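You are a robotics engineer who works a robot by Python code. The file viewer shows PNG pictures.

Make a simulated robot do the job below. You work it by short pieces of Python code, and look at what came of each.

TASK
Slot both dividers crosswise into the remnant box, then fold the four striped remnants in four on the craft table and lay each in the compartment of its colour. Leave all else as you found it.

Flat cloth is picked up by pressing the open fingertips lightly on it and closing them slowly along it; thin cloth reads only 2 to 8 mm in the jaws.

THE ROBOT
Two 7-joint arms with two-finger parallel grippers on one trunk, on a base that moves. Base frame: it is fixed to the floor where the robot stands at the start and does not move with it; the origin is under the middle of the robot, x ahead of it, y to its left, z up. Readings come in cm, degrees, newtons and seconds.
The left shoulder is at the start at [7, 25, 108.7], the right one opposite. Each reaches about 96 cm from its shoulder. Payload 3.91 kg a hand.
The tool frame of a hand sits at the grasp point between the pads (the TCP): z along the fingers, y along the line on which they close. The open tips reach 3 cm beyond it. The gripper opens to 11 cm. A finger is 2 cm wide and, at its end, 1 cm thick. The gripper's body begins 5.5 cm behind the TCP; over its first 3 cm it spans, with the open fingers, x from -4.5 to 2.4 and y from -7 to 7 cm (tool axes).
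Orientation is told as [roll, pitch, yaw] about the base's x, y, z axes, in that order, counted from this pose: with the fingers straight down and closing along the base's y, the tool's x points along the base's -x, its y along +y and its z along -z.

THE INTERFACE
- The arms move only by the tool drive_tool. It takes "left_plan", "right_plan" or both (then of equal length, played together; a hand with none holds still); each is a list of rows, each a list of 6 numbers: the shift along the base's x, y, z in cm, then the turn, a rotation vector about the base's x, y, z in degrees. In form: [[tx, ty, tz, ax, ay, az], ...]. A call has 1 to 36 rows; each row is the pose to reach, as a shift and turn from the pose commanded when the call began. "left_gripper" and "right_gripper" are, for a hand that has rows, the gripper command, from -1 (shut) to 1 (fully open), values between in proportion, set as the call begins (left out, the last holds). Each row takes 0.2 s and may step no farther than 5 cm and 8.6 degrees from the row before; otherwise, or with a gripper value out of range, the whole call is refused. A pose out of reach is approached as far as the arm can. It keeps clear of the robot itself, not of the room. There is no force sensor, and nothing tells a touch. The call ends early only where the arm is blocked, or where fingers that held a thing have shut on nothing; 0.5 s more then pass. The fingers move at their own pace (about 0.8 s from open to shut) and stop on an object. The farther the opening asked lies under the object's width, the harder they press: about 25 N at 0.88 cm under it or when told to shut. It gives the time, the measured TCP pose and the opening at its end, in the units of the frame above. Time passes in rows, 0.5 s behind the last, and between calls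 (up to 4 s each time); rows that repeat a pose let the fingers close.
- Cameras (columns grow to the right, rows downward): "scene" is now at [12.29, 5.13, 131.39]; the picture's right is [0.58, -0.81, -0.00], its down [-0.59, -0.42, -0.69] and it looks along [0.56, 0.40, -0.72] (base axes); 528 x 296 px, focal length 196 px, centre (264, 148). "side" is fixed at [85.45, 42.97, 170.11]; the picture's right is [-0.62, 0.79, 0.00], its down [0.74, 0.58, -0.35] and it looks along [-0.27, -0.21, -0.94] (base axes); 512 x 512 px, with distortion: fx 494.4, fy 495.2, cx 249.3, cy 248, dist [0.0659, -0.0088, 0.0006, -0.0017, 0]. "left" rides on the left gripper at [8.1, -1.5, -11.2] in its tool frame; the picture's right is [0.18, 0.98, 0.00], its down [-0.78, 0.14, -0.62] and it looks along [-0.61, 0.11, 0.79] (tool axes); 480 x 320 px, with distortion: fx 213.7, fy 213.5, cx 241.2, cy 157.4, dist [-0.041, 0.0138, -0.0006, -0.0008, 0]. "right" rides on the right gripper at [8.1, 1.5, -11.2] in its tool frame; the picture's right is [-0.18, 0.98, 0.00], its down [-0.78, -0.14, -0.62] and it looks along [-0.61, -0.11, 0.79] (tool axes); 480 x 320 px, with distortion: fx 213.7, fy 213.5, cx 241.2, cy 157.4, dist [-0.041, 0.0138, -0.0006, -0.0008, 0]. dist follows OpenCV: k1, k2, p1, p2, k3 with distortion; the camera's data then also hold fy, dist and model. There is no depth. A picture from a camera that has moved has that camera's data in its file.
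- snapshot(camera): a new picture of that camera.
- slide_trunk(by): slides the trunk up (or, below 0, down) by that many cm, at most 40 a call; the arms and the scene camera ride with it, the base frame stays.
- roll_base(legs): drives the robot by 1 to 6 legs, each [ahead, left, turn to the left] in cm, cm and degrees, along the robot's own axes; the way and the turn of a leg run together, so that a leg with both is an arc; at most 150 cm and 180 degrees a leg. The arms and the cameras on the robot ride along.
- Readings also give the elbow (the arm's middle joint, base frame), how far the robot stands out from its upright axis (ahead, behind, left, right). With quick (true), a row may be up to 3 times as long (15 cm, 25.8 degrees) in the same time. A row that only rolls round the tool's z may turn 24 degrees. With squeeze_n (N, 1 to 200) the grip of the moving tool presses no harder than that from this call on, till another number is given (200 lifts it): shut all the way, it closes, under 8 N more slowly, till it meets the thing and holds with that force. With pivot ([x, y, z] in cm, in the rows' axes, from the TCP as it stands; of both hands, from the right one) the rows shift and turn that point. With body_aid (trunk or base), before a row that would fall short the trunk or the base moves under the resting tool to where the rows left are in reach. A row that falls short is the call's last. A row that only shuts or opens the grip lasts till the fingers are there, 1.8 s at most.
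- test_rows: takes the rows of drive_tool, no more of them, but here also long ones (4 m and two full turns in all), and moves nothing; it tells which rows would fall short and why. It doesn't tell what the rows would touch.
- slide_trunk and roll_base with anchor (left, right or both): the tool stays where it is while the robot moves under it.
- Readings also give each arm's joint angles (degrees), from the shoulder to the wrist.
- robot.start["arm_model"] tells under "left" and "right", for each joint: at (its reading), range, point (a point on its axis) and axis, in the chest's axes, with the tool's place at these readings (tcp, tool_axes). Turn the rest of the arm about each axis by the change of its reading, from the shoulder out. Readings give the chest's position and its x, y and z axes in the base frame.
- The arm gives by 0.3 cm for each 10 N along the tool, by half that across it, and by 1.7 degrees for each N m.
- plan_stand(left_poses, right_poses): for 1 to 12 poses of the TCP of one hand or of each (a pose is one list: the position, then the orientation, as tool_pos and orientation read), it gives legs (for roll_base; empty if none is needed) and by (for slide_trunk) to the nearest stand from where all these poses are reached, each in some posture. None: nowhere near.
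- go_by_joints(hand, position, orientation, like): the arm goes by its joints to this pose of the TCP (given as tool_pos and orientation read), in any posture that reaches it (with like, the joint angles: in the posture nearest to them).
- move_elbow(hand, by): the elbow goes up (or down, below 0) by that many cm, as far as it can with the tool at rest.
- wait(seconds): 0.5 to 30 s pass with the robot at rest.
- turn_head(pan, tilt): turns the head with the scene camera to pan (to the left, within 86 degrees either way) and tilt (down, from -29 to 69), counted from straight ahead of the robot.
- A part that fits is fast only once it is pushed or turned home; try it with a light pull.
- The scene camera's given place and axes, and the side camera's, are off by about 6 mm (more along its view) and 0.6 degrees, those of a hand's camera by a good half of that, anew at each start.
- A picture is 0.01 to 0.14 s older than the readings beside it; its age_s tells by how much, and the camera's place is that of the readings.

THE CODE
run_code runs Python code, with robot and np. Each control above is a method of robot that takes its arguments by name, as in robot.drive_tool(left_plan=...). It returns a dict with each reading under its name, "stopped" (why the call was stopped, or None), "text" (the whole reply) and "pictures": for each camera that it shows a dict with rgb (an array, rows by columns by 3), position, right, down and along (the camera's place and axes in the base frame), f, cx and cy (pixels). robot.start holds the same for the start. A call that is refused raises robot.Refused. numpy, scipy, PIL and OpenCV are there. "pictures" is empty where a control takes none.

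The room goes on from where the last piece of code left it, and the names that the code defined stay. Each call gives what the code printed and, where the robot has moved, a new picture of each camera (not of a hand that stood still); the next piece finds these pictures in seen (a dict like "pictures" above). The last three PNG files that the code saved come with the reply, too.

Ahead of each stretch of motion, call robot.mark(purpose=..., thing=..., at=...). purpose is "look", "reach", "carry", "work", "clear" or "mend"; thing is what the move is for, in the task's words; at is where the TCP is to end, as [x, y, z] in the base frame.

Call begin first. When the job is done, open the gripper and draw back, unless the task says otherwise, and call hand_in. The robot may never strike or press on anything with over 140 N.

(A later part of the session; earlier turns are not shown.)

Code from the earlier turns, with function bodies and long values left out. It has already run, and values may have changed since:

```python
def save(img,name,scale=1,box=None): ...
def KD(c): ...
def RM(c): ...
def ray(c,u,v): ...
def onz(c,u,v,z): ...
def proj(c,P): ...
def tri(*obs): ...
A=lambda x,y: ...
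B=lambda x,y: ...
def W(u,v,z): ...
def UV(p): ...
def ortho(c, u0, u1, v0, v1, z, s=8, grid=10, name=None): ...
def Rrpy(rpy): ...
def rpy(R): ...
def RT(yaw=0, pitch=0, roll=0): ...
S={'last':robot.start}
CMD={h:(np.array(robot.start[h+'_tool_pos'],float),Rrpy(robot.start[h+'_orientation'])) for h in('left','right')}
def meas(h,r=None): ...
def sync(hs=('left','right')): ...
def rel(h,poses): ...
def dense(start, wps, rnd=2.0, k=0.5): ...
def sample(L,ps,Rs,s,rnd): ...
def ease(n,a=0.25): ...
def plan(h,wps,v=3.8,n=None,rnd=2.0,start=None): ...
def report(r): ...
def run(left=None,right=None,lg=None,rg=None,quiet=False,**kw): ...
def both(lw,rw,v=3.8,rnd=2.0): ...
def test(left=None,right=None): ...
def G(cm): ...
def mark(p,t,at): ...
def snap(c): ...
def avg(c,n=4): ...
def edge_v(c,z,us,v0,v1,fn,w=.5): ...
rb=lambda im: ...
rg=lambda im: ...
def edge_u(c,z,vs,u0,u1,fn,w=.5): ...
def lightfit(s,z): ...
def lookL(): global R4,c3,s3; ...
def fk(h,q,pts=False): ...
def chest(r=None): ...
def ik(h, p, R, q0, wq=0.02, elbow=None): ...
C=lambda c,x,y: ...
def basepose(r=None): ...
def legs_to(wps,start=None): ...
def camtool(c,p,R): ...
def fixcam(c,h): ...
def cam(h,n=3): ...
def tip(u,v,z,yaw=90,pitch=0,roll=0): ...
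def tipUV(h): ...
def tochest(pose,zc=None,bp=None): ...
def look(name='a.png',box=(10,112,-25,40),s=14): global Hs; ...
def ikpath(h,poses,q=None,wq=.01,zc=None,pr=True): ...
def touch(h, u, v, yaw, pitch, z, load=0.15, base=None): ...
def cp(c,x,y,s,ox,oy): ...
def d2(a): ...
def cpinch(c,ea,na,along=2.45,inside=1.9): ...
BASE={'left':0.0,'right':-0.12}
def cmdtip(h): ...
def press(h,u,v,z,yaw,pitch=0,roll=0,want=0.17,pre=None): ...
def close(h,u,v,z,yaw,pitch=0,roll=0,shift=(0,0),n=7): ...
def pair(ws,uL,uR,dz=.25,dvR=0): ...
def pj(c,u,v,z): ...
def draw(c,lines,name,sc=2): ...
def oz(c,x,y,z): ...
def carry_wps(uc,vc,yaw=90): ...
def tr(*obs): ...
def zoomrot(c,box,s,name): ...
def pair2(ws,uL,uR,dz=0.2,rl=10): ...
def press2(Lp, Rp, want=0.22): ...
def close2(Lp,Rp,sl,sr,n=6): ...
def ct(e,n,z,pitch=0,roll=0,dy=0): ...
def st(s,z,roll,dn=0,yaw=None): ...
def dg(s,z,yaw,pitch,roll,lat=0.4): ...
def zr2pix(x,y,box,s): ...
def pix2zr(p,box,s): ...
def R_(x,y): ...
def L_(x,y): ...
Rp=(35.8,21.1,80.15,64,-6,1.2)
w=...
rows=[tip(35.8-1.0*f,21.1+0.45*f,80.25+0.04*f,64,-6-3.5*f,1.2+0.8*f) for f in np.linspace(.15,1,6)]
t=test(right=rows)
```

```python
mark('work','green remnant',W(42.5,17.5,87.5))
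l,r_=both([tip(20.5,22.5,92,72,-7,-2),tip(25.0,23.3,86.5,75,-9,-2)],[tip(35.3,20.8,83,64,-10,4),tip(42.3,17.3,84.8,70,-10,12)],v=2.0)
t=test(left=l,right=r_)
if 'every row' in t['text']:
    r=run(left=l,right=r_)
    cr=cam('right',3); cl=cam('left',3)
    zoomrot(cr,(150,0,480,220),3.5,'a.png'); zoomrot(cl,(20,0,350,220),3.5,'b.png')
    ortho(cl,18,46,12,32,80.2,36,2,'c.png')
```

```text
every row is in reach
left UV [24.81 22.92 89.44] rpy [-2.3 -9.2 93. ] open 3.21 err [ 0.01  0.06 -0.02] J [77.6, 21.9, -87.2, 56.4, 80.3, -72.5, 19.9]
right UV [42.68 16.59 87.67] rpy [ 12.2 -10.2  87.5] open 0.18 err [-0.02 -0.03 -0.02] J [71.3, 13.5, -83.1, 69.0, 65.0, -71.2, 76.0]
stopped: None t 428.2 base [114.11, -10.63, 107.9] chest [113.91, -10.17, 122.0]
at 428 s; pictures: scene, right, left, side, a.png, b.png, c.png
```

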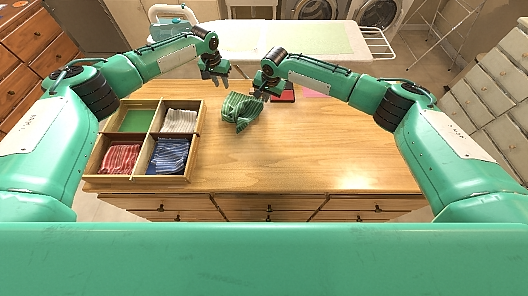

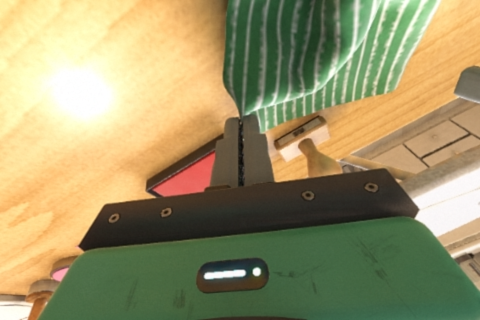

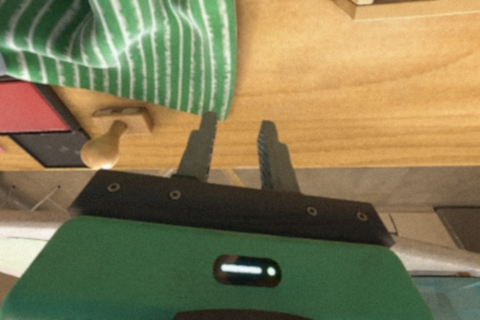

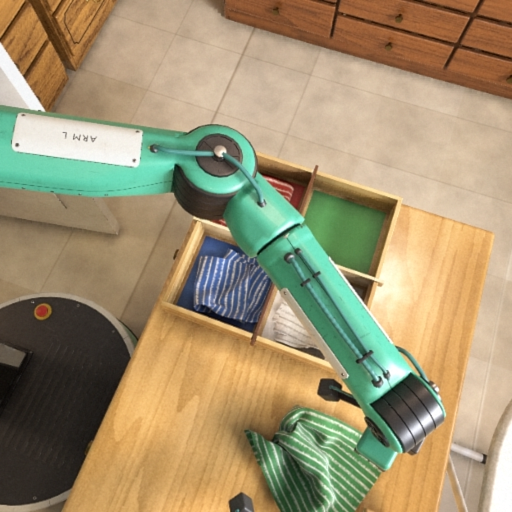

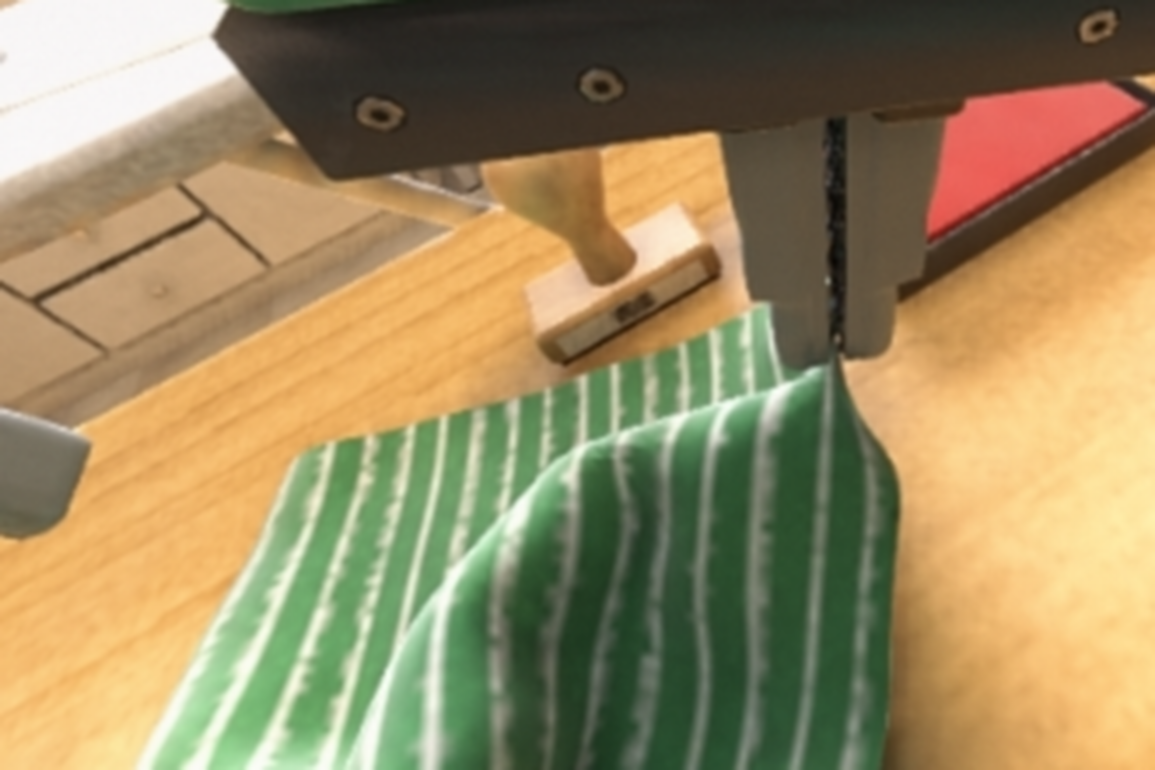

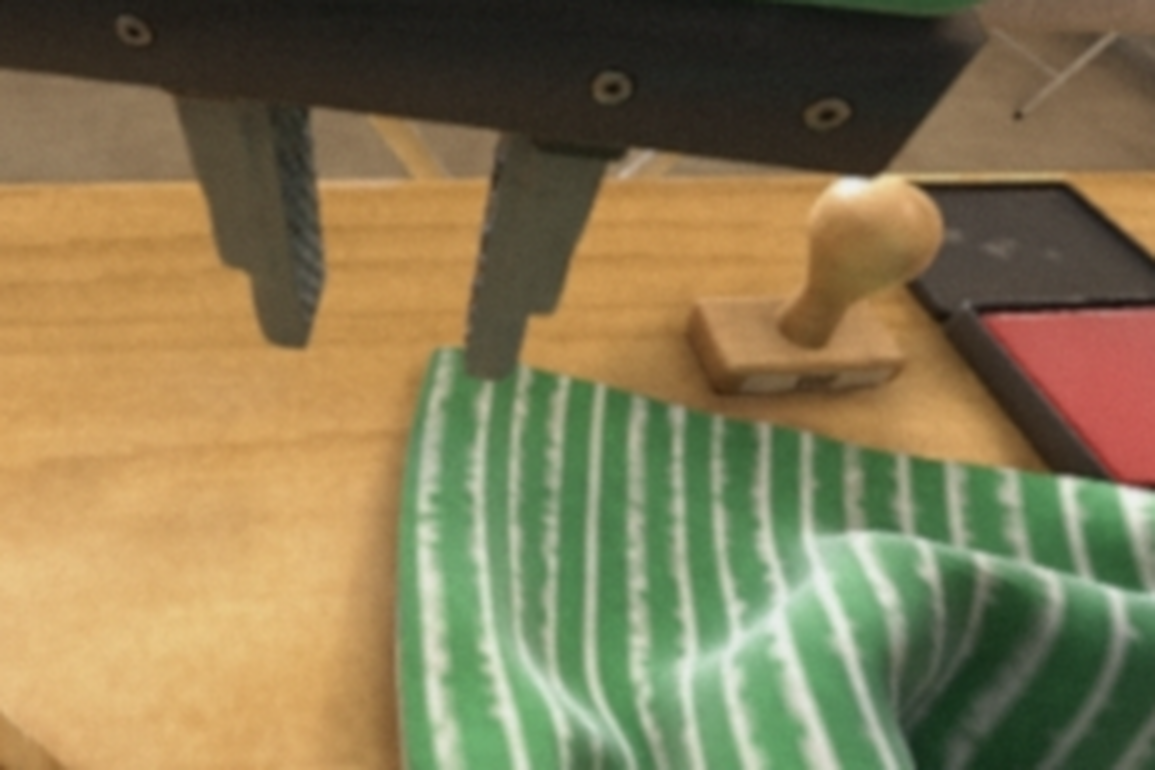

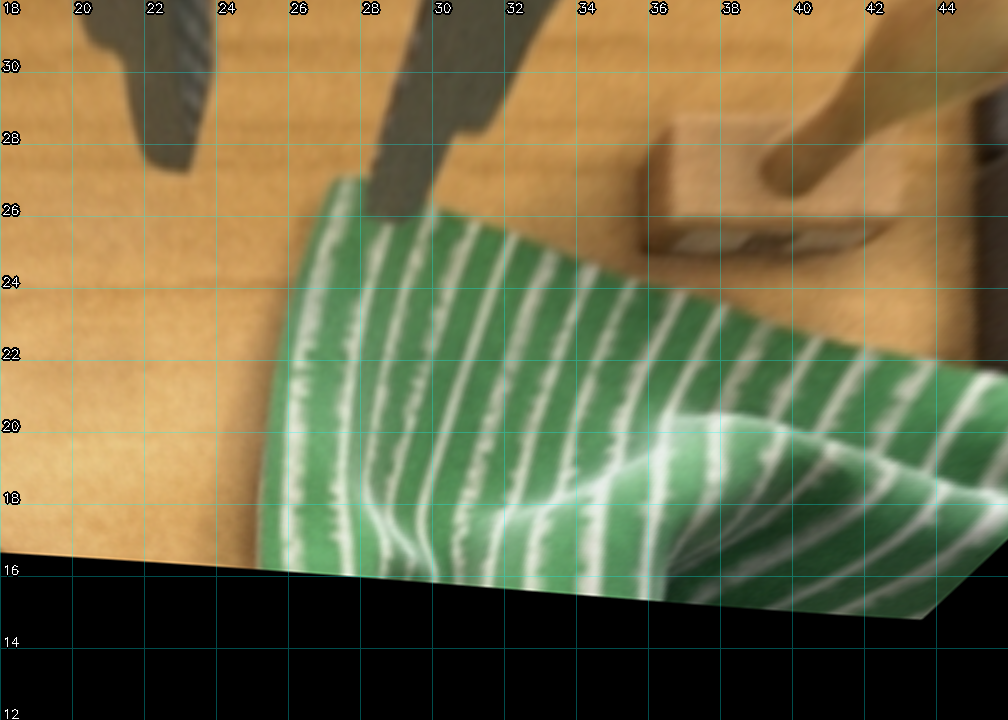

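```python
bR=(150,0,480,220); bL=(20,0,350,220)
def R_(x,y): return (cr,*zr2pix(x,y,bR,3.5))
def L_(x,y): return (cl,*zr2pix(x,y,bL,3.5))
print('A',tr(R_(295,457),L_(435,350)))
print('stamp corner',tr(R_(560,364),L_(720,393)), oz(*L_(720,393),80.1),oz(*R_(560,364),80.1))
print('A plane',oz(*L_(435,350),80.5),oz(*L_(420,395),80.8),oz(*L_(407,450),81))
print('stripe5',tr(R_(445,417),L_(600,385)))
```

```text
A (array([27.19, 26.61, 80.82]), [0.06, 0.06])
stamp corner (array([35.58, 24.63, 80.73]), [0.04, 0.04]) [36.04 25.08 80.1 ] [35.4  25.25 80.1 ]
A plane [27.23 26.78 80.5 ] [26.51 24.99 80.8 ] [25.91 23.16 81.  ]
stripe5 (array([31.91, 25.03, 80.81]), [0.06, 0.06])
at 428 s; pictures: none, as the robot has not moved
```

```python
mark('reach','green remnant',W(27.6,25.0,83.0))
w=plan('left',[tip(27.3,24.8,83,70,-7,-1.2),tip(27.6,25.0,80.8,70,-6,-1.2)],v=2.2)+[tip(27.6,25.0,80.35,70,-6,-1.2),tip(27.6,25.0,80.05,70,-6,-1.2)]
t=test(left=w+[tip(28.8,24.55,80.05,70,-6,-1.2)])
if 'every row' in t['text']:
    r=run(left=w)
    print(tipUV('left'),cmdtip('left'))
    cl=cam('left',3); cr=cam('right',3)
    zoomrot(cl,(120,20,360,180),5,'a.png'); zoomrot(cr,(280,0,480,160),5,'b.png')
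```

```text
every row is in reach
left UV [27.54 24.85 83.11] rpy [-1.6 -6.3 87.9] open 3.21 err [0.06 0.15 0.08] J [73.5, 10.5, -86.5, 36.8, 80.5, -70.6, 6.5]
right UV [42.73 16.59 87.69] rpy [ 12.2 -10.2  87.4] open 0.18 err [ 0.02 -0.01  0.  ] J [71.3, 13.4, -83.1, 69.0, 65.0, -71.3, 76.0]
stopped: None t 429.9 base [114.11, -10.63, 107.9] chest [113.98, -10.16, 122.01]
[27.73 25.13 80.13] [27.6  25.   80.05]
at 430 s; pictures: scene, left, side, a.png, b.png
```

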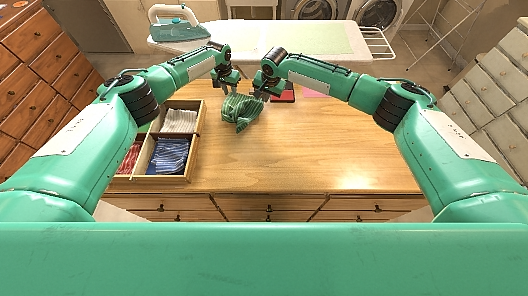

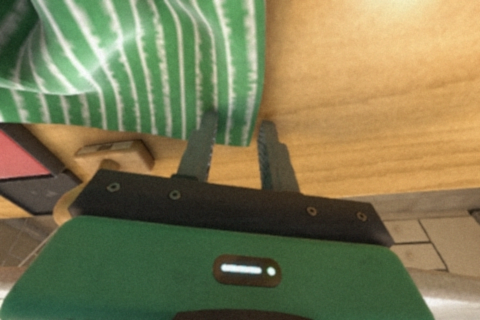

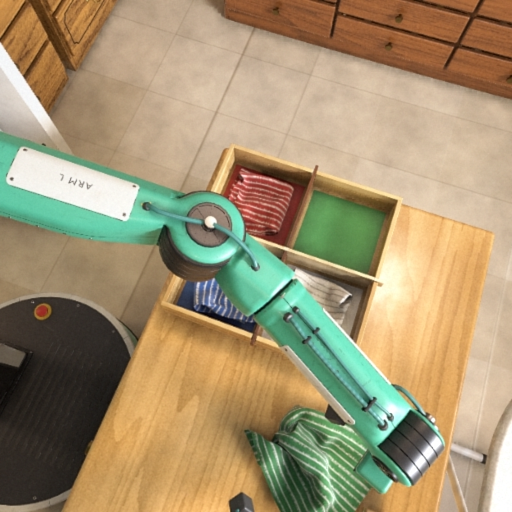

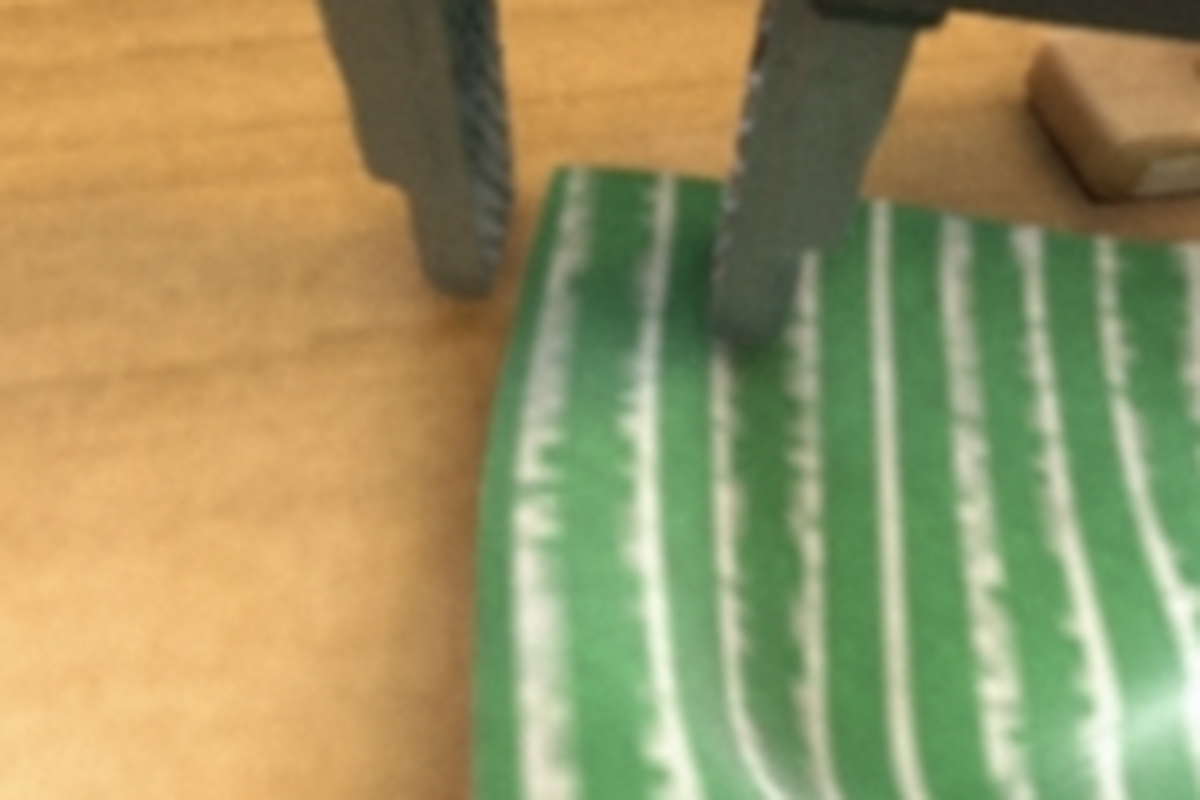

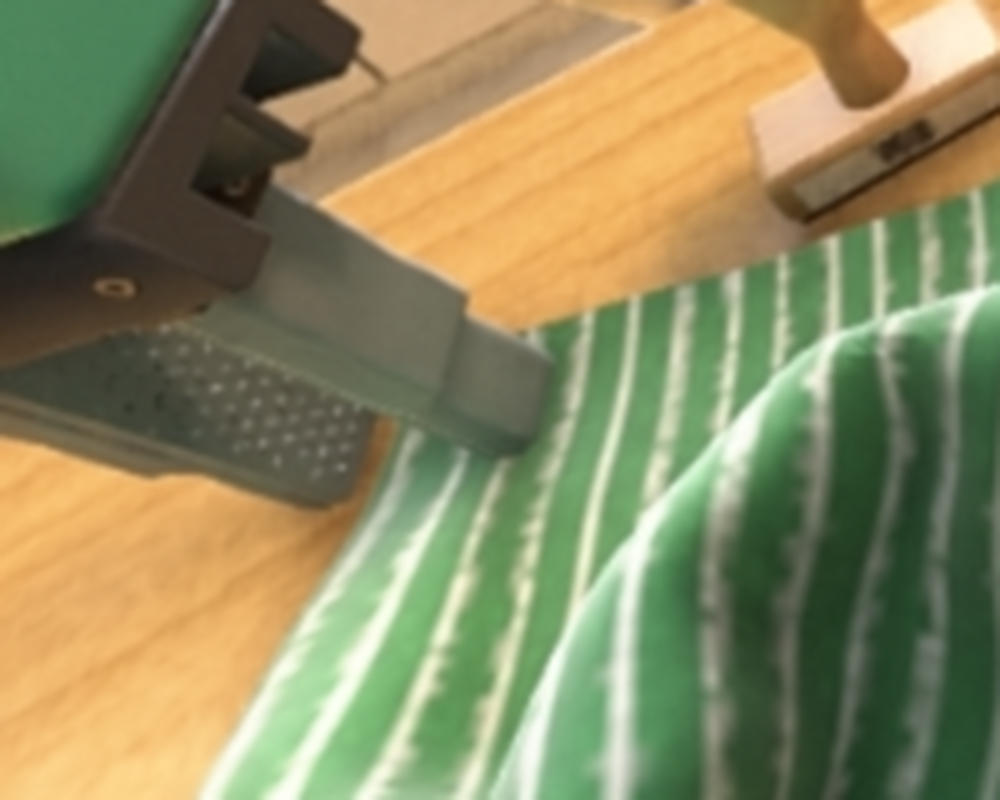

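```python
mark('work','green remnant',W(28.9,24.5,83.0))
r=close('left',27.6,25.0,79.97,70,-6,-1.2,shift=(1.3,-0.47),n=6)
print(tipUV('left'),tipUV('right'),r['right_opening'],np.linalg.norm(tipUV('left')-tipUV('right')))
cl=cam('left',3); cr=cam('right',3)
zoomrot(cl,(120,20,360,180),5,'a.png'); zoomrot(cr,(200,0,480,180),4,'b.png')
```

```text
left opening 0.66 0.64
[29.01 24.68 80.17] [42.28 17.3  84.79] 0.18 15.874018990861078
at 432 s; pictures: scene, left, side, a.png, b.png
```

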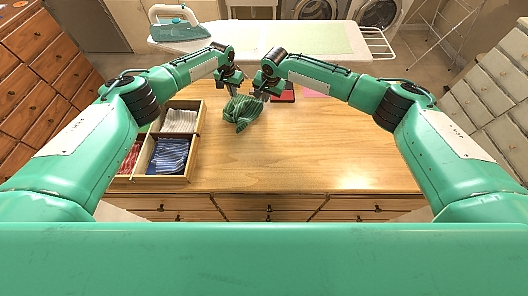

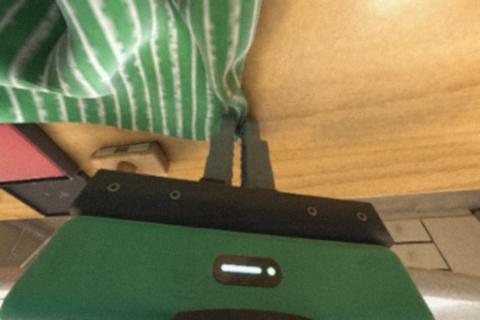

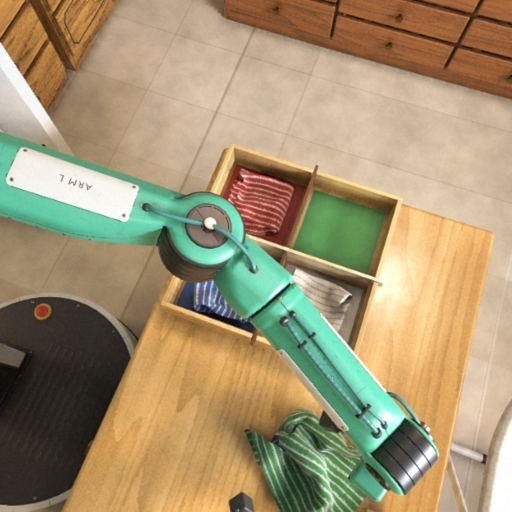

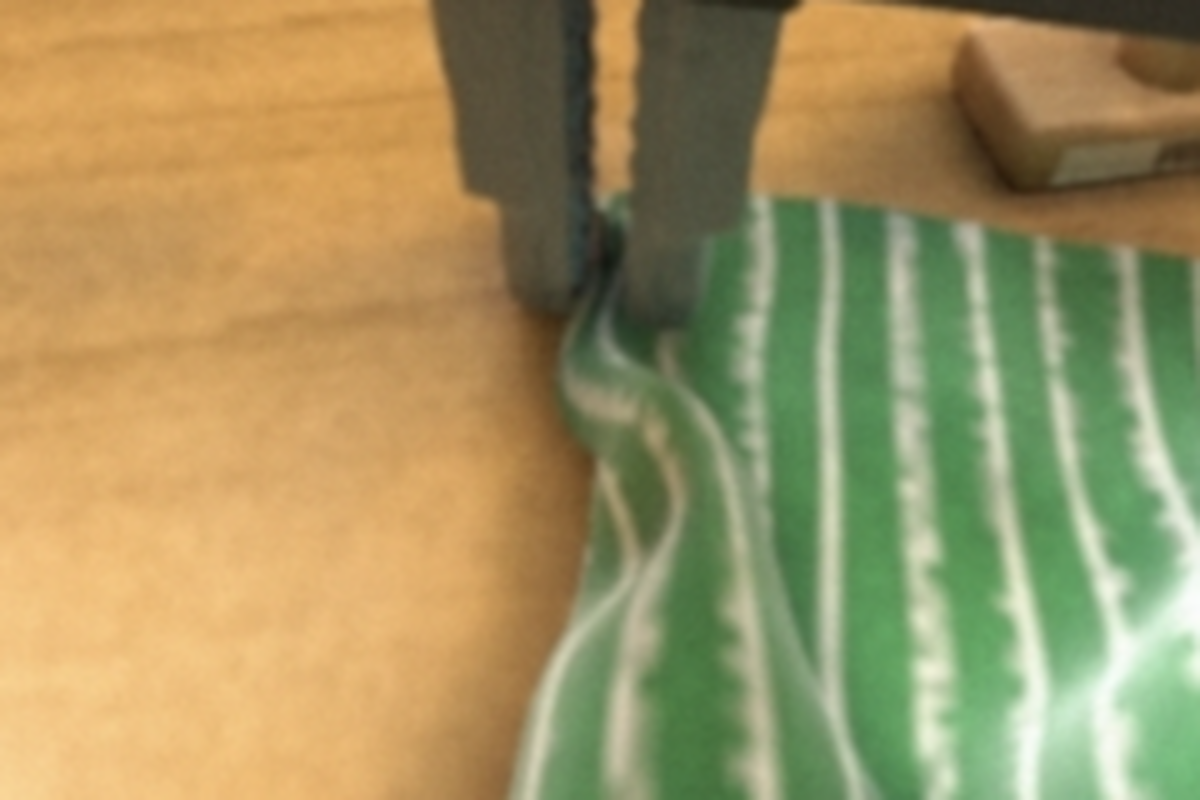

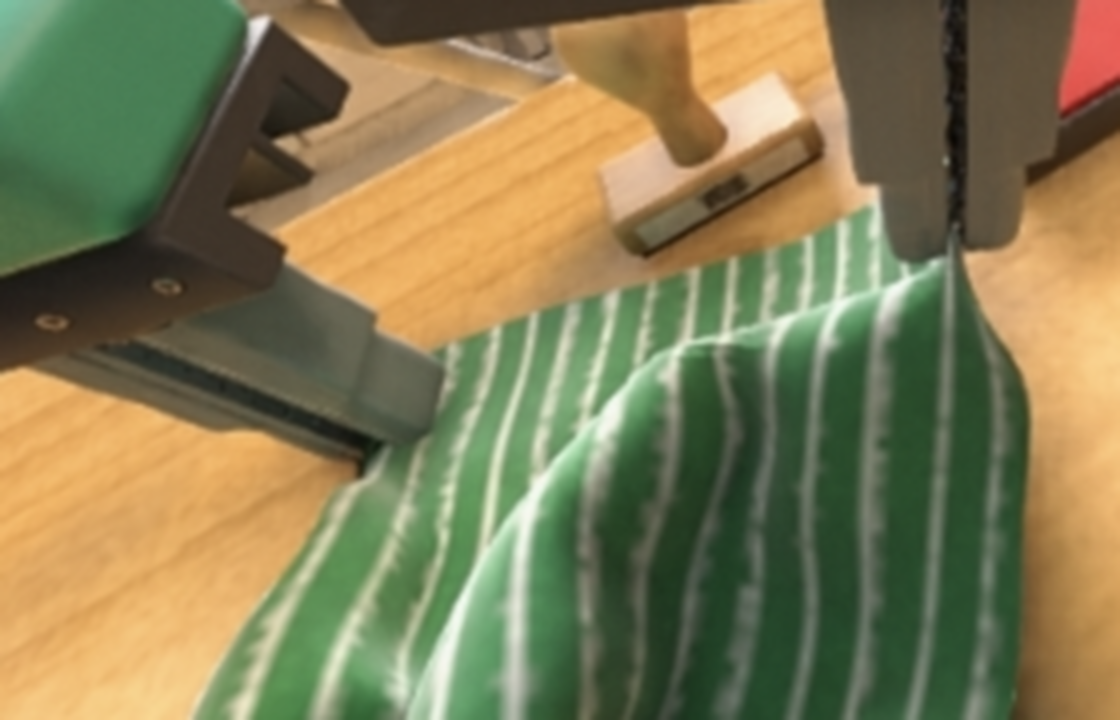

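```python
uc=46.0; hs=8.15
lw=[tip(29.0,23.0,85,70,-8,-5),tip(30.5,18.5,93,74,-14,-9),tip(35,7,102.5,83,-20,-10),tip(uc-hs,-2,105,90,-22,-10)]
rw=[tip(43.2,16.3,87.5,70,-11,11),tip(45.4,12.8,93.8,74,-14,11),tip(50.9,4.3,102.7,83,-20,10),tip(uc+hs,-2,105.2,90,-22,10)]
def both_sync(lw,rw,v=3.5):
    # same parameter for both hands at each waypoint
    from scipy.spatial.transform import Slerp, Rotation as Ro
    from scipy.interpolate import PchipInterpolator
    L=[CMD['left']]+lw; Rr=[CMD['right']]+rw
    d=[0]
    for i in range(1,len(L)):
        dd=max(np.linalg.norm(L[i][0]-L[i-1][0]),np.linalg.norm(Rr[i][0]-Rr[i-1][0]),np.degrees((L[i][1]*L[i-1][1].inv()).magnitude())*.5,np.degrees((Rr[i][1]*Rr[i-1][1].inv()).magnitude())*.5)
        d.append(d[-1]+dd)
    d=np.array(d); n=1
    while np.max(np.diff(np.r_[0,ease(n)]))*d[-1]>v: n+=1
    s=np.clip(ease(n)*d[-1],0,d[-1]); out=[]
    for X in (L,Rr):
        P=PchipInterpolator(d,np.array([x[0] for x in X]))(s); Q=Slerp(d,Ro.concatenate([x[1] for x in X]))(s)
        out.append([(P[i],Q[i]) for i in range(n)])
    return out
l,r_=both_sync(lw,rw,3.3)
tp=lambda x:x[0]+x[1].apply([0,0,3])
print(len(l),[round(float(np.linalg.norm(tp(a)-tp(b))),1) for a,b in zip(l,r_)])
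lay=[(-1.5,102,-22),(-5.5,96,-22),(-11.5,90.5,-22),(-17.5,87.8,-20),(-21.5,87,-18)]
ll,lr=pair2(lay,uc-hs,uc+hs)
t=test(left=l+ll,right=r_+lr)
```

```text
15 [15.9, 15.9, 15.9, 16.0, 16.0, 16.0, 16.1, 16.1, 16.1, 16.1, 16.1, 16.2, 16.2, 16.3, 16.3]
right hand would fall short: row 20 (row 20: joint 4 at its end (1 is at the shoulder); short by 2.7 cm and 1.0 degrees; the last pose is in reach with the trunk moved by 5.0 cm; with body_aid the robot looks for a place from which the rows are in reach)
at 432 s; pictures: scene, side
```

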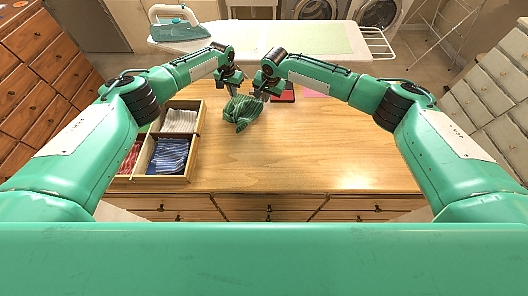

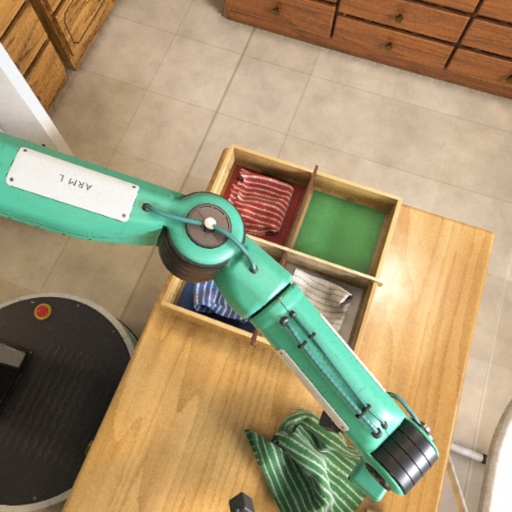

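```python
print(UV(np.array([0,0,0.])),basepose())
c0=robot.start['pictures']['scene']; print(c0.keys())
save(c0['rgb'],'a.png',2.5)
ortho(c0,-80,130,-150,20,0,5,20,'b.png')
ortho(cam('side',1),-60,60,-130,0,0,7,10,'c.png')
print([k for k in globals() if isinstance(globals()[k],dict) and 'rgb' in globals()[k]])
```

```text
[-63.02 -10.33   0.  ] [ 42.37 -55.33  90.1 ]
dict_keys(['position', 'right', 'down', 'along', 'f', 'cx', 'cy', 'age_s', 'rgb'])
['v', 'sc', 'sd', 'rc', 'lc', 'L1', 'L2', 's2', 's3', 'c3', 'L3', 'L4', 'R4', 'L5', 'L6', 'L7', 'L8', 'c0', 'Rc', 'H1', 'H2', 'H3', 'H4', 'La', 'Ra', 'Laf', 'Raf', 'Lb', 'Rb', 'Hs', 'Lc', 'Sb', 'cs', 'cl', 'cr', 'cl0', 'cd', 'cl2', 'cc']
at 432 s; pictures: a.png, b.png, c.png
```

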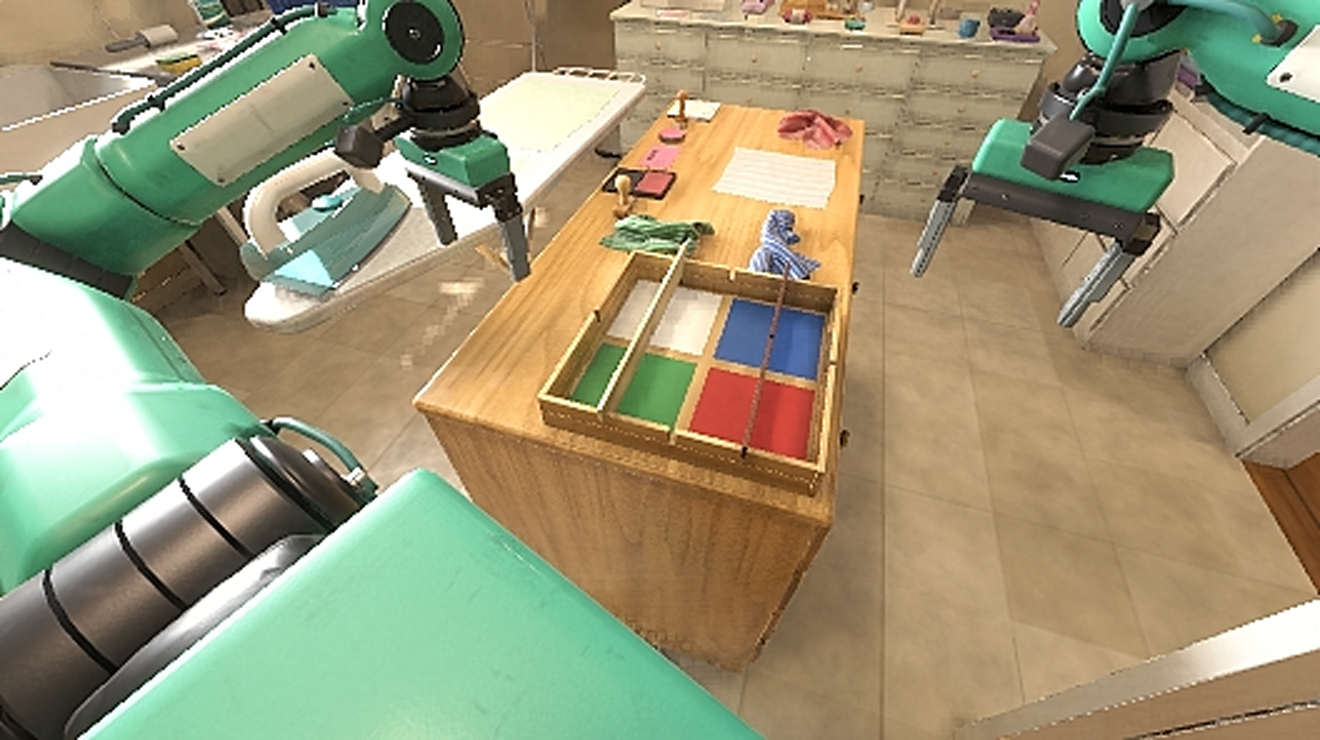

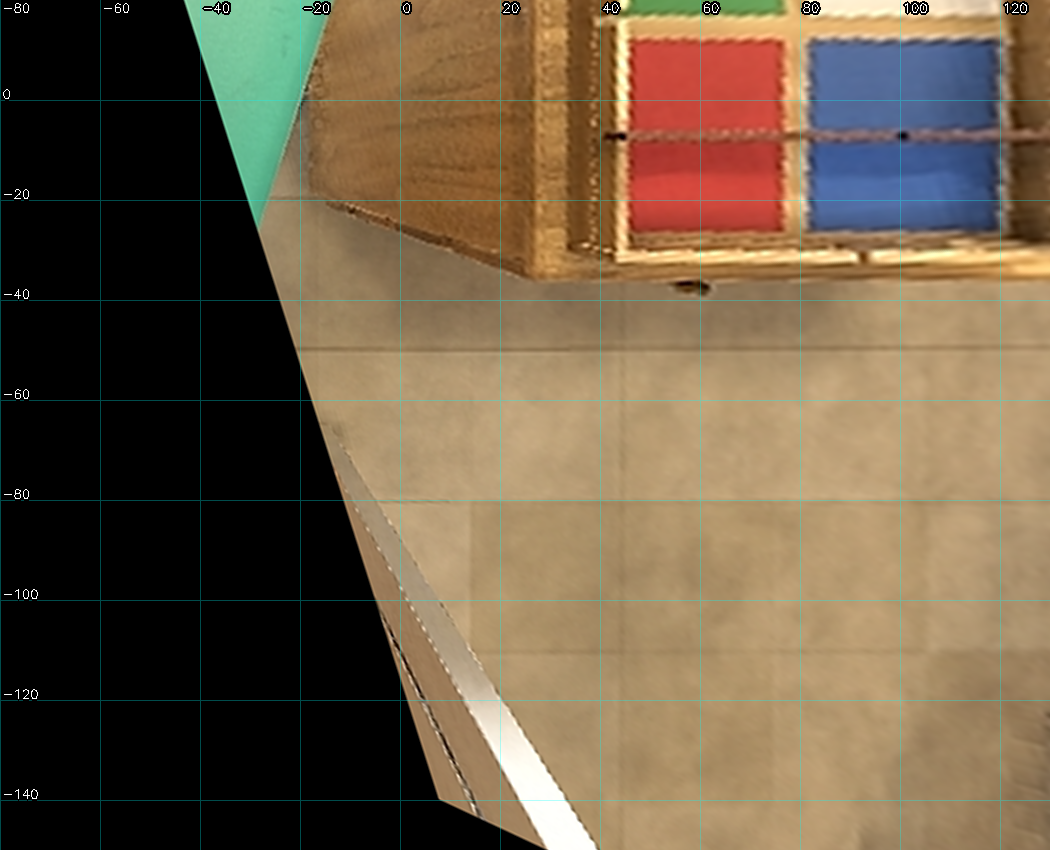

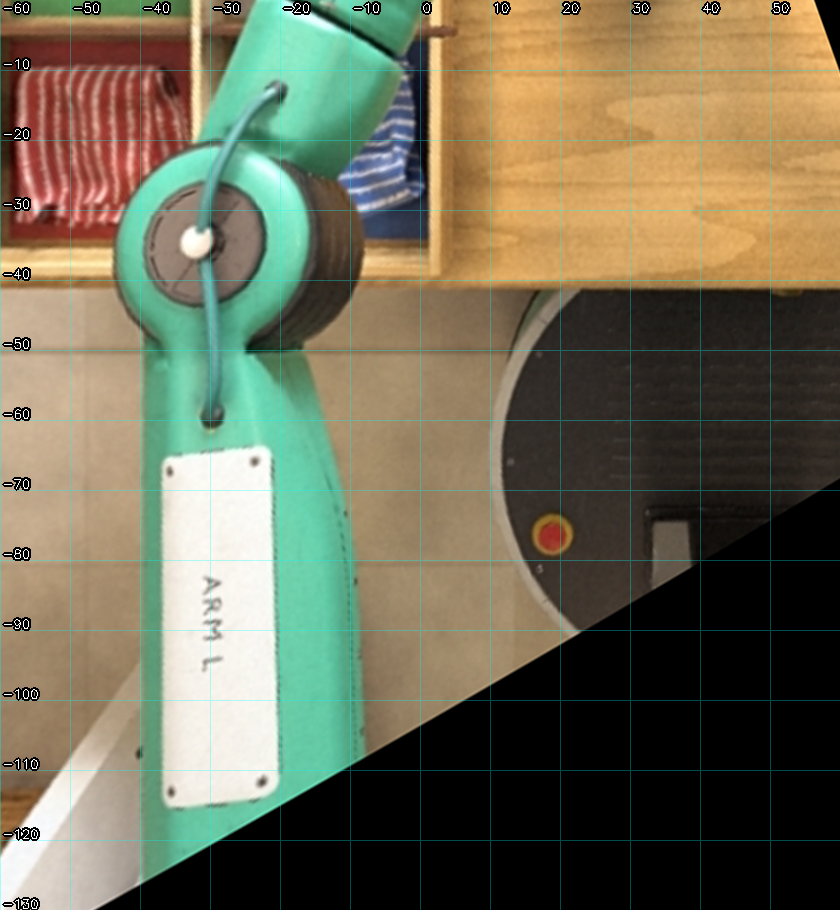

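```python
def sh(ws,ub,vb,dz=0):
    b=basepose(); d=W(b[0]-ub,b[1]-vb,-dz)-W(0,0,0)
    return [(p+d,R) for p,R in ws]
def tq(left=None,right=None):
    a={}
    if left: a['left_plan']=rel('left',left)
    if right: a['right_plan']=rel('right',right)
    return robot.test_rows(**a)['text']
seqL=[tip(38,-2,105,90,-22,-10),tip(38,-11.5,90.5,90,-22,-10),tip(38,-21.5,87,90,-18,-10),tip(38,-4,82,90,0,-5),
      tip(56,-8,84,90,0,2),tip(56,-8,80,90,0,2),tip(46,-8,88,90,0,-20),tip(37,-8,83,90,0,-42),tip(34,-4,88,70,0,-20),
      tip(40,0,80.2,90,0,0),tip(40,-10,80.2,90,0,0),tip(40,-10,88,60,0,0),tip(40,-20,90,20,0,30),tip(40,-27,86,0,0,60),tip(40,-27,81,0,0,75),tip(40,-21.5,80.3,0,0,75),
      tip(38,-20,90,0,0,50),tip(25,-8,99,0,0,10),tip(-7.7,12,99,0,0,0),tip(-7.7,19,93,0,0,5),tip(-7.7,8,87,0,0,15),tip(-7.7,3.6,82.6,0,0,6)]
seqR=[tip(54,-2,105,90,-22,10),tip(54,-11.5,90.5,90,-22,10),tip(54,-21.5,87,90,-18,10),tip(54,-4,82,90,0,5),tip(75,-5,90,90,0,30)]
for ub,vb,dz in [(42.4,-63,0),(42.4,-66,0),(36,-64,0),(32,-66,0),(32,-63,0),(28,-64,0),(32,-64,4)]:
    print(ub,vb,dz,'|',tq(left=[tip(32,15,97,76,-15,-9)]+sh(seqL,ub,vb,dz))[:230],'|',tq(right=[tip(48,10,97,76,-15,10)]+sh(seqR,ub,vb,dz))[:150])
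```

```text
42.4 -63 0 | left hand would fall short: row 5, 6, 7, 8, 11, 12, 13, 14, 15, 16, 17, 18, 19, 21 (row 5: the arm would meet the other arm; short by 0.7 cm and 1.0 degrees; another posture of the arm reaches the last pose; with body_aid the robo | every row is in reach
42.4 -66 0 | left hand would fall short: row 5, 6, 7, 8, 11, 12, 13, 14, 15, 16, 17, 18, 19, 21 (row 5: the arm would meet the other arm; short by 2.5 cm and 2.0 degrees; another posture of the arm reaches the last pose; with body_aid the robo | every row is in reach
36 -64 0 | left hand would fall short: row 2, 5, 6, 7, 8, 11, 12, 13, 16, 17 (row 2: the arm would meet the other arm; short by 2.2 cm and 2.0 degrees; another posture of the arm reaches the last pose; with body_aid the robot looks for a pla | every row is in reach
32 -66 0 | left hand would fall short: row 2, 3, 4, 5, 6, 7, 8, 9, 10, 11, 12, 13, 14, 16, 21 (row 2: the arm would meet the other arm; short by 9.9 cm and 8.0 degrees; another posture of the arm reaches the last pose; with body_aid the robo | every row is in reach
32 -63 0 | left hand would fall short: row 2, 3, 5, 6, 7, 8, 11, 12, 16, 17 (row 2: the arm would meet the other arm; short by 10.0 cm and 7.0 degrees; another posture of the arm reaches the last pose; with body_aid the robot looks for a pla | every row is in reach
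28 -64 0 | left hand would fall short: row 2, 3, 4, 5, 6, 7, 8, 9, 10, 11, 12, 13, 14, 15, 16, 17 (row 2: the arm would meet the other arm; short by 14.2 cm and 9.0 degrees; another posture of the arm reaches the last pose; with body_aid the | every row is in reach
32 -64 4 | left hand would fall short: row 2, 3, 4, 5, 6, 7, 8, 9, 10, 11, 12, 13, 14, 16, 17 (row 2: the arm would meet the other arm; short by 10.7 cm and 9.0 degrees; another posture of the arm reaches the last pose; with body_aid the rob | every row is in reach
at 432 s; pictures: scene, side
```

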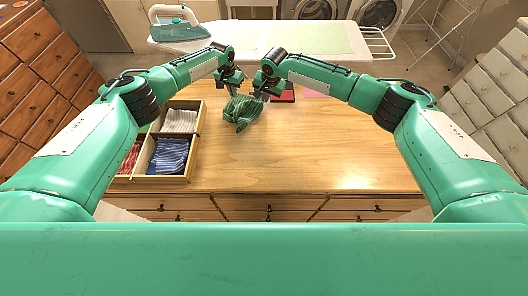

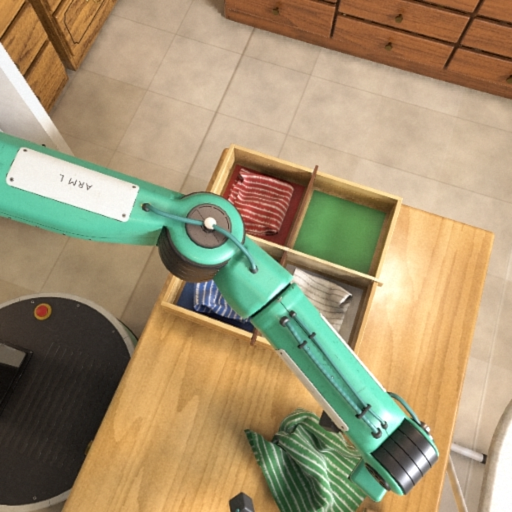

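```python
for ub,vb,dz in [(42.4,-63,0),(36,-64,0),(32,-66,0),(32,-63,0),(28,-64,0),(32,-64,5),(28,-68,0)]:
    Lr=[tip(32,15,97,76,-15,-9)]+sh(seqL,ub,vb,dz); Rr=[tip(48,10,97,76,-15,10)]+sh(seqR,ub,vb,dz)
    Lr=Lr[:5]+[Lr[4]]+Lr[5:]
    Rr=Rr+[Rr[-1]]*(len(Lr)-len(Rr))
    print(ub,vb,dz,'|',tq(left=Lr,right=Rr)[:260])
for i,x in enumerate(Lr): print(i+1,np.round(UV(tp(x)),1),end='; ')
```

```text
42.4 -63 0 | left hand would fall short: row 17, 18, 22 (row 17: joint 3, 6 at its end (1 is at the shoulder); short by 4.3 cm and 12.0 degrees; another posture of the arm reaches the last pose; with body_aid the robot looks for a place from which the rows are in reach)
36 -64 0 | left hand would fall short: row 17, 18 (row 17: joint 2, 6 at its end (1 is at the shoulder); short by 2.9 cm and 8.0 degrees; another posture of the arm reaches the last pose; with body_aid the robot looks for a place from which the rows are in reach)
32 -66 0 | left hand would fall short: row 8, 17, 22 (row 8: the arm would meet the robot's body; short by 1.4 cm and 0.0 degrees; another posture of the arm reaches the last pose; with body_aid the robot looks for a place from which the rows are in reach)
32 -63 0 | left hand would fall short: row 17, 18 (row 17: joint 2, 6 at its end (1 is at the shoulder); short by 3.8 cm and 11.0 degrees; another posture of the arm reaches the last pose; with body_aid the robot looks for a place from which the rows are in reach)
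28 -64 0 | left hand would fall short: row 7, 8, 17, 18 (row 7: joint 2 at its end (1 is at the shoulder); short by 2.7 cm and 1.0 degrees; another posture of the arm reaches the last pose; with body_aid the robot looks for a place from which the rows are in reach)
32 -64 5 | left hand would fall short: row 8, 17, 18 (row 8: the arm would meet the robot's body; short by 2.9 cm and 0.0 degrees; another posture of the arm reaches the last pose; with body_aid the robot looks for a place from which the rows are in reach)
28 -68 0 | left hand would fall short: row 7, 8, 17, 22 (row 7: joint 2 at its end (1 is at the shoulder); short by 4.9 cm and 2.0 degrees; another posture of the arm reaches the last pose; with body_aid the robot looks for a place from which the rows are in reach)
1 [32. 15. 97.]; 2 [ 52.4  10.7 105. ]; 3 [52.4  1.2 90.5]; 4 [52.4 -8.8 87. ]; 5 [52.4  8.7 82. ]; 6 [52.4  8.7 82. ]; 7 [70.4  4.7 84. ]; 8 [70.4  4.7 80. ]; 9 [60.4  4.7 88. ]; 10 [51.4  4.7 83. ]; 11 [48.4  8.7 88. ]; 12 [54.4 12.7 80.2]; 13 [54.4  2.7 80.2]; 14 [54.4  2.7 88. ]; 15 [54.4 -7.3 90. ]; 16 [ 54.4 -14.3  86. ]; 17 [ 54.4 -14.3  81. ]; 18 [54.4 -8.8 80.3]; 19 [52.4 -7.3 90. ]; 20 [39.4  4.7 99. ]; 21 [ 6.7 24.7 99. ]; 22 [ 6.7 31.7 93. ]; 23 [ 6.7 20.7 87. ]; 24 [ 6.7 16.3 82.6];
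at 432 s; pictures: scene, side
```

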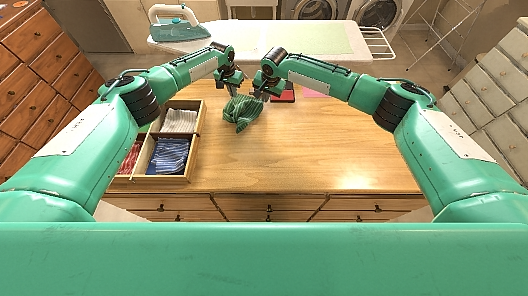

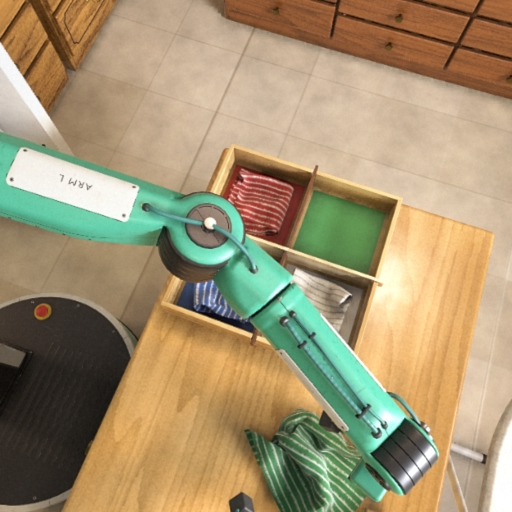

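```python
for ub,vb,y,ro in [(38,-63,0,58),(38,-63,-15,60),(38,-63,-25,66),(36,-64,0,58),(42.4,-62,-15,60),(42.4,-60,-15,60),(42.4,-55.3,-15,58)]:
    sq=seqL[:12]+[tip(39,-20,90,20,0,30),tip(39,-26,84.5,y,0,ro),tip(40,-21,80.3,y,0,ro),tip(38,-20,90,y,0,45)]+seqL[17:19]+[tip(-7.7,17,92,0,0,15)]+seqL[20:]
    Lr=[tip(32,15,97,76,-15,-9)]+sh(sq,ub,vb); Rr=[tip(48,10,97,76,-15,10)]+sh(seqR,ub,vb)
    Lr=Lr[:5]+[Lr[4]]+Lr[5:]
    Rr=Rr+[Rr[-1]]*(len(Lr)-len(Rr))
    print(ub,vb,y,ro,'|',tq(left=Lr,right=Rr)[:260])
```

```text
38 -63 0 58 | every row is in reach
38 -63 -15 60 | every row is in reach
38 -63 -25 66 | every row is in reach
36 -64 0 58 | every row is in reach
42.4 -62 -15 60 | every row is in reach
42.4 -60 -15 60 | every row is in reach
42.4 -55.3 -15 58 | left hand would fall short: row 16, 17, 18, 19 (row 16: the arm would meet the robot's body; short by 6.0 cm and 29.0 degrees; another posture of the arm reaches the last pose; with body_aid the robot looks for a place from which the rows are in reach)
right h
at 432 s; pictures: scene, side
```

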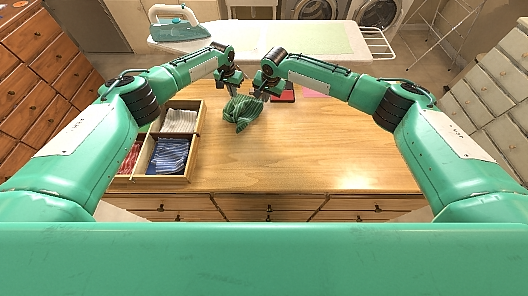

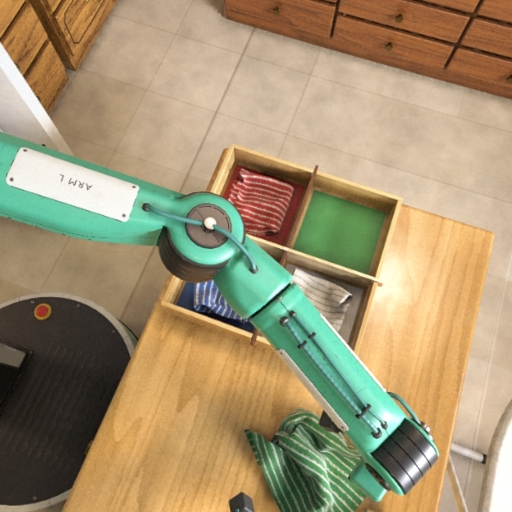

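```python
uh=uc+4.4; vh=5.7
lw=[tip(29.0,23.0,85,70,-8,-5),tip(31,19.5,93,74,-14,-9),tip(37.5,11.5,102.5,83,-20,-10),tip(uh-hs,vh,105,90,-22,-10)]
rw=[tip(43.2,16.3,87.5,70,-11,11),tip(45.9,13.8,93.8,74,-14,11),tip(53.4,8.8,102.7,83,-20,10),tip(uh+hs,vh,105.2,90,-22,10)]
l,r_=both_sync(lw,rw,3.3)
print(len(l),[round(float(np.linalg.norm(tp(a)-tp(b))),1) for a,b in zip(l,r_)])
t=test(left=l,right=r_)
if 'every row' in t['text']:
    mark('work','green remnant',W(uh-hs,vh,108))
    r=run(left=l,right=r_)
    if not r['stopped'] and r['left_opening']>0.1 and r['right_opening']>0.1:
        mark('work','green remnant',W(uc-hs,-2,108))
        r=robot.roll_base(legs=legs_to([(38,-63,90)])); S['last']=r; sync(); report(r)
    print(tipUV('left'),tipUV('right'),basepose())
    cc=cam('scene',3); save(cc['rgb'],'a.png',5,(170,0,400,190))
    cl=cam('left',2); cr=cam('right',2)
    zoomrot(cl,(0,0,480,320),2,'b.png'); zoomrot(cr,(0,0,480,320),2,'c.png')
```

```text
14 [15.9, 15.8, 15.9, 16.0, 16.0, 16.0, 16.1, 16.1, 16.1, 16.1, 16.2, 16.2, 16.3, 16.3]
every row is in reach
left UV [ 41.81   4.57 107.66] rpy [-10.1 -22.1 107.5] open 0.2 err [ 0.08  0.   -0.08] J [88.5, 24.5, -83.5, 104.7, 70.2, -81.7, 78.1]
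right UV [ 59.02   4.63 107.88] rpy [ 10.1 -22.  107.7] open 0.18 err [-0.06  0.02 -0.06] J [83.0, 46.3, -76.0, 113.1, 73.1, -81.6, 64.2]
stopped: None t 436.4 base [114.11, -10.63, 107.9] chest [114.06, -10.22, 122.08]
left UV [ 37.48  -3.06 107.6 ] rpy [-10.1 -22.  108. ] open 0.2 err [0. 0. 0.] J [88.5, 24.4, -83.5, 104.6, 70.2, -81.9, 78.4]
right UV [ 54.74  -3.05 107.87] rpy [ 10.4 -22.  107.5] open 0.18 err [0. 0. 0.] J [82.9, 46.4, -75.9, 113.1, 73.2, -81.5, 64.2]
stopped: None t 438.2 base [112.84, -19.58, 108.3] chest [112.34, -18.85, 122.07]
[ 38.    -1.96 104.86] [ 54.2   -1.94 105.13] [ 38.43 -63.47  90.5 ]
at 440 s; pictures: scene, right, left, side, a.png, b.png, c.png
```

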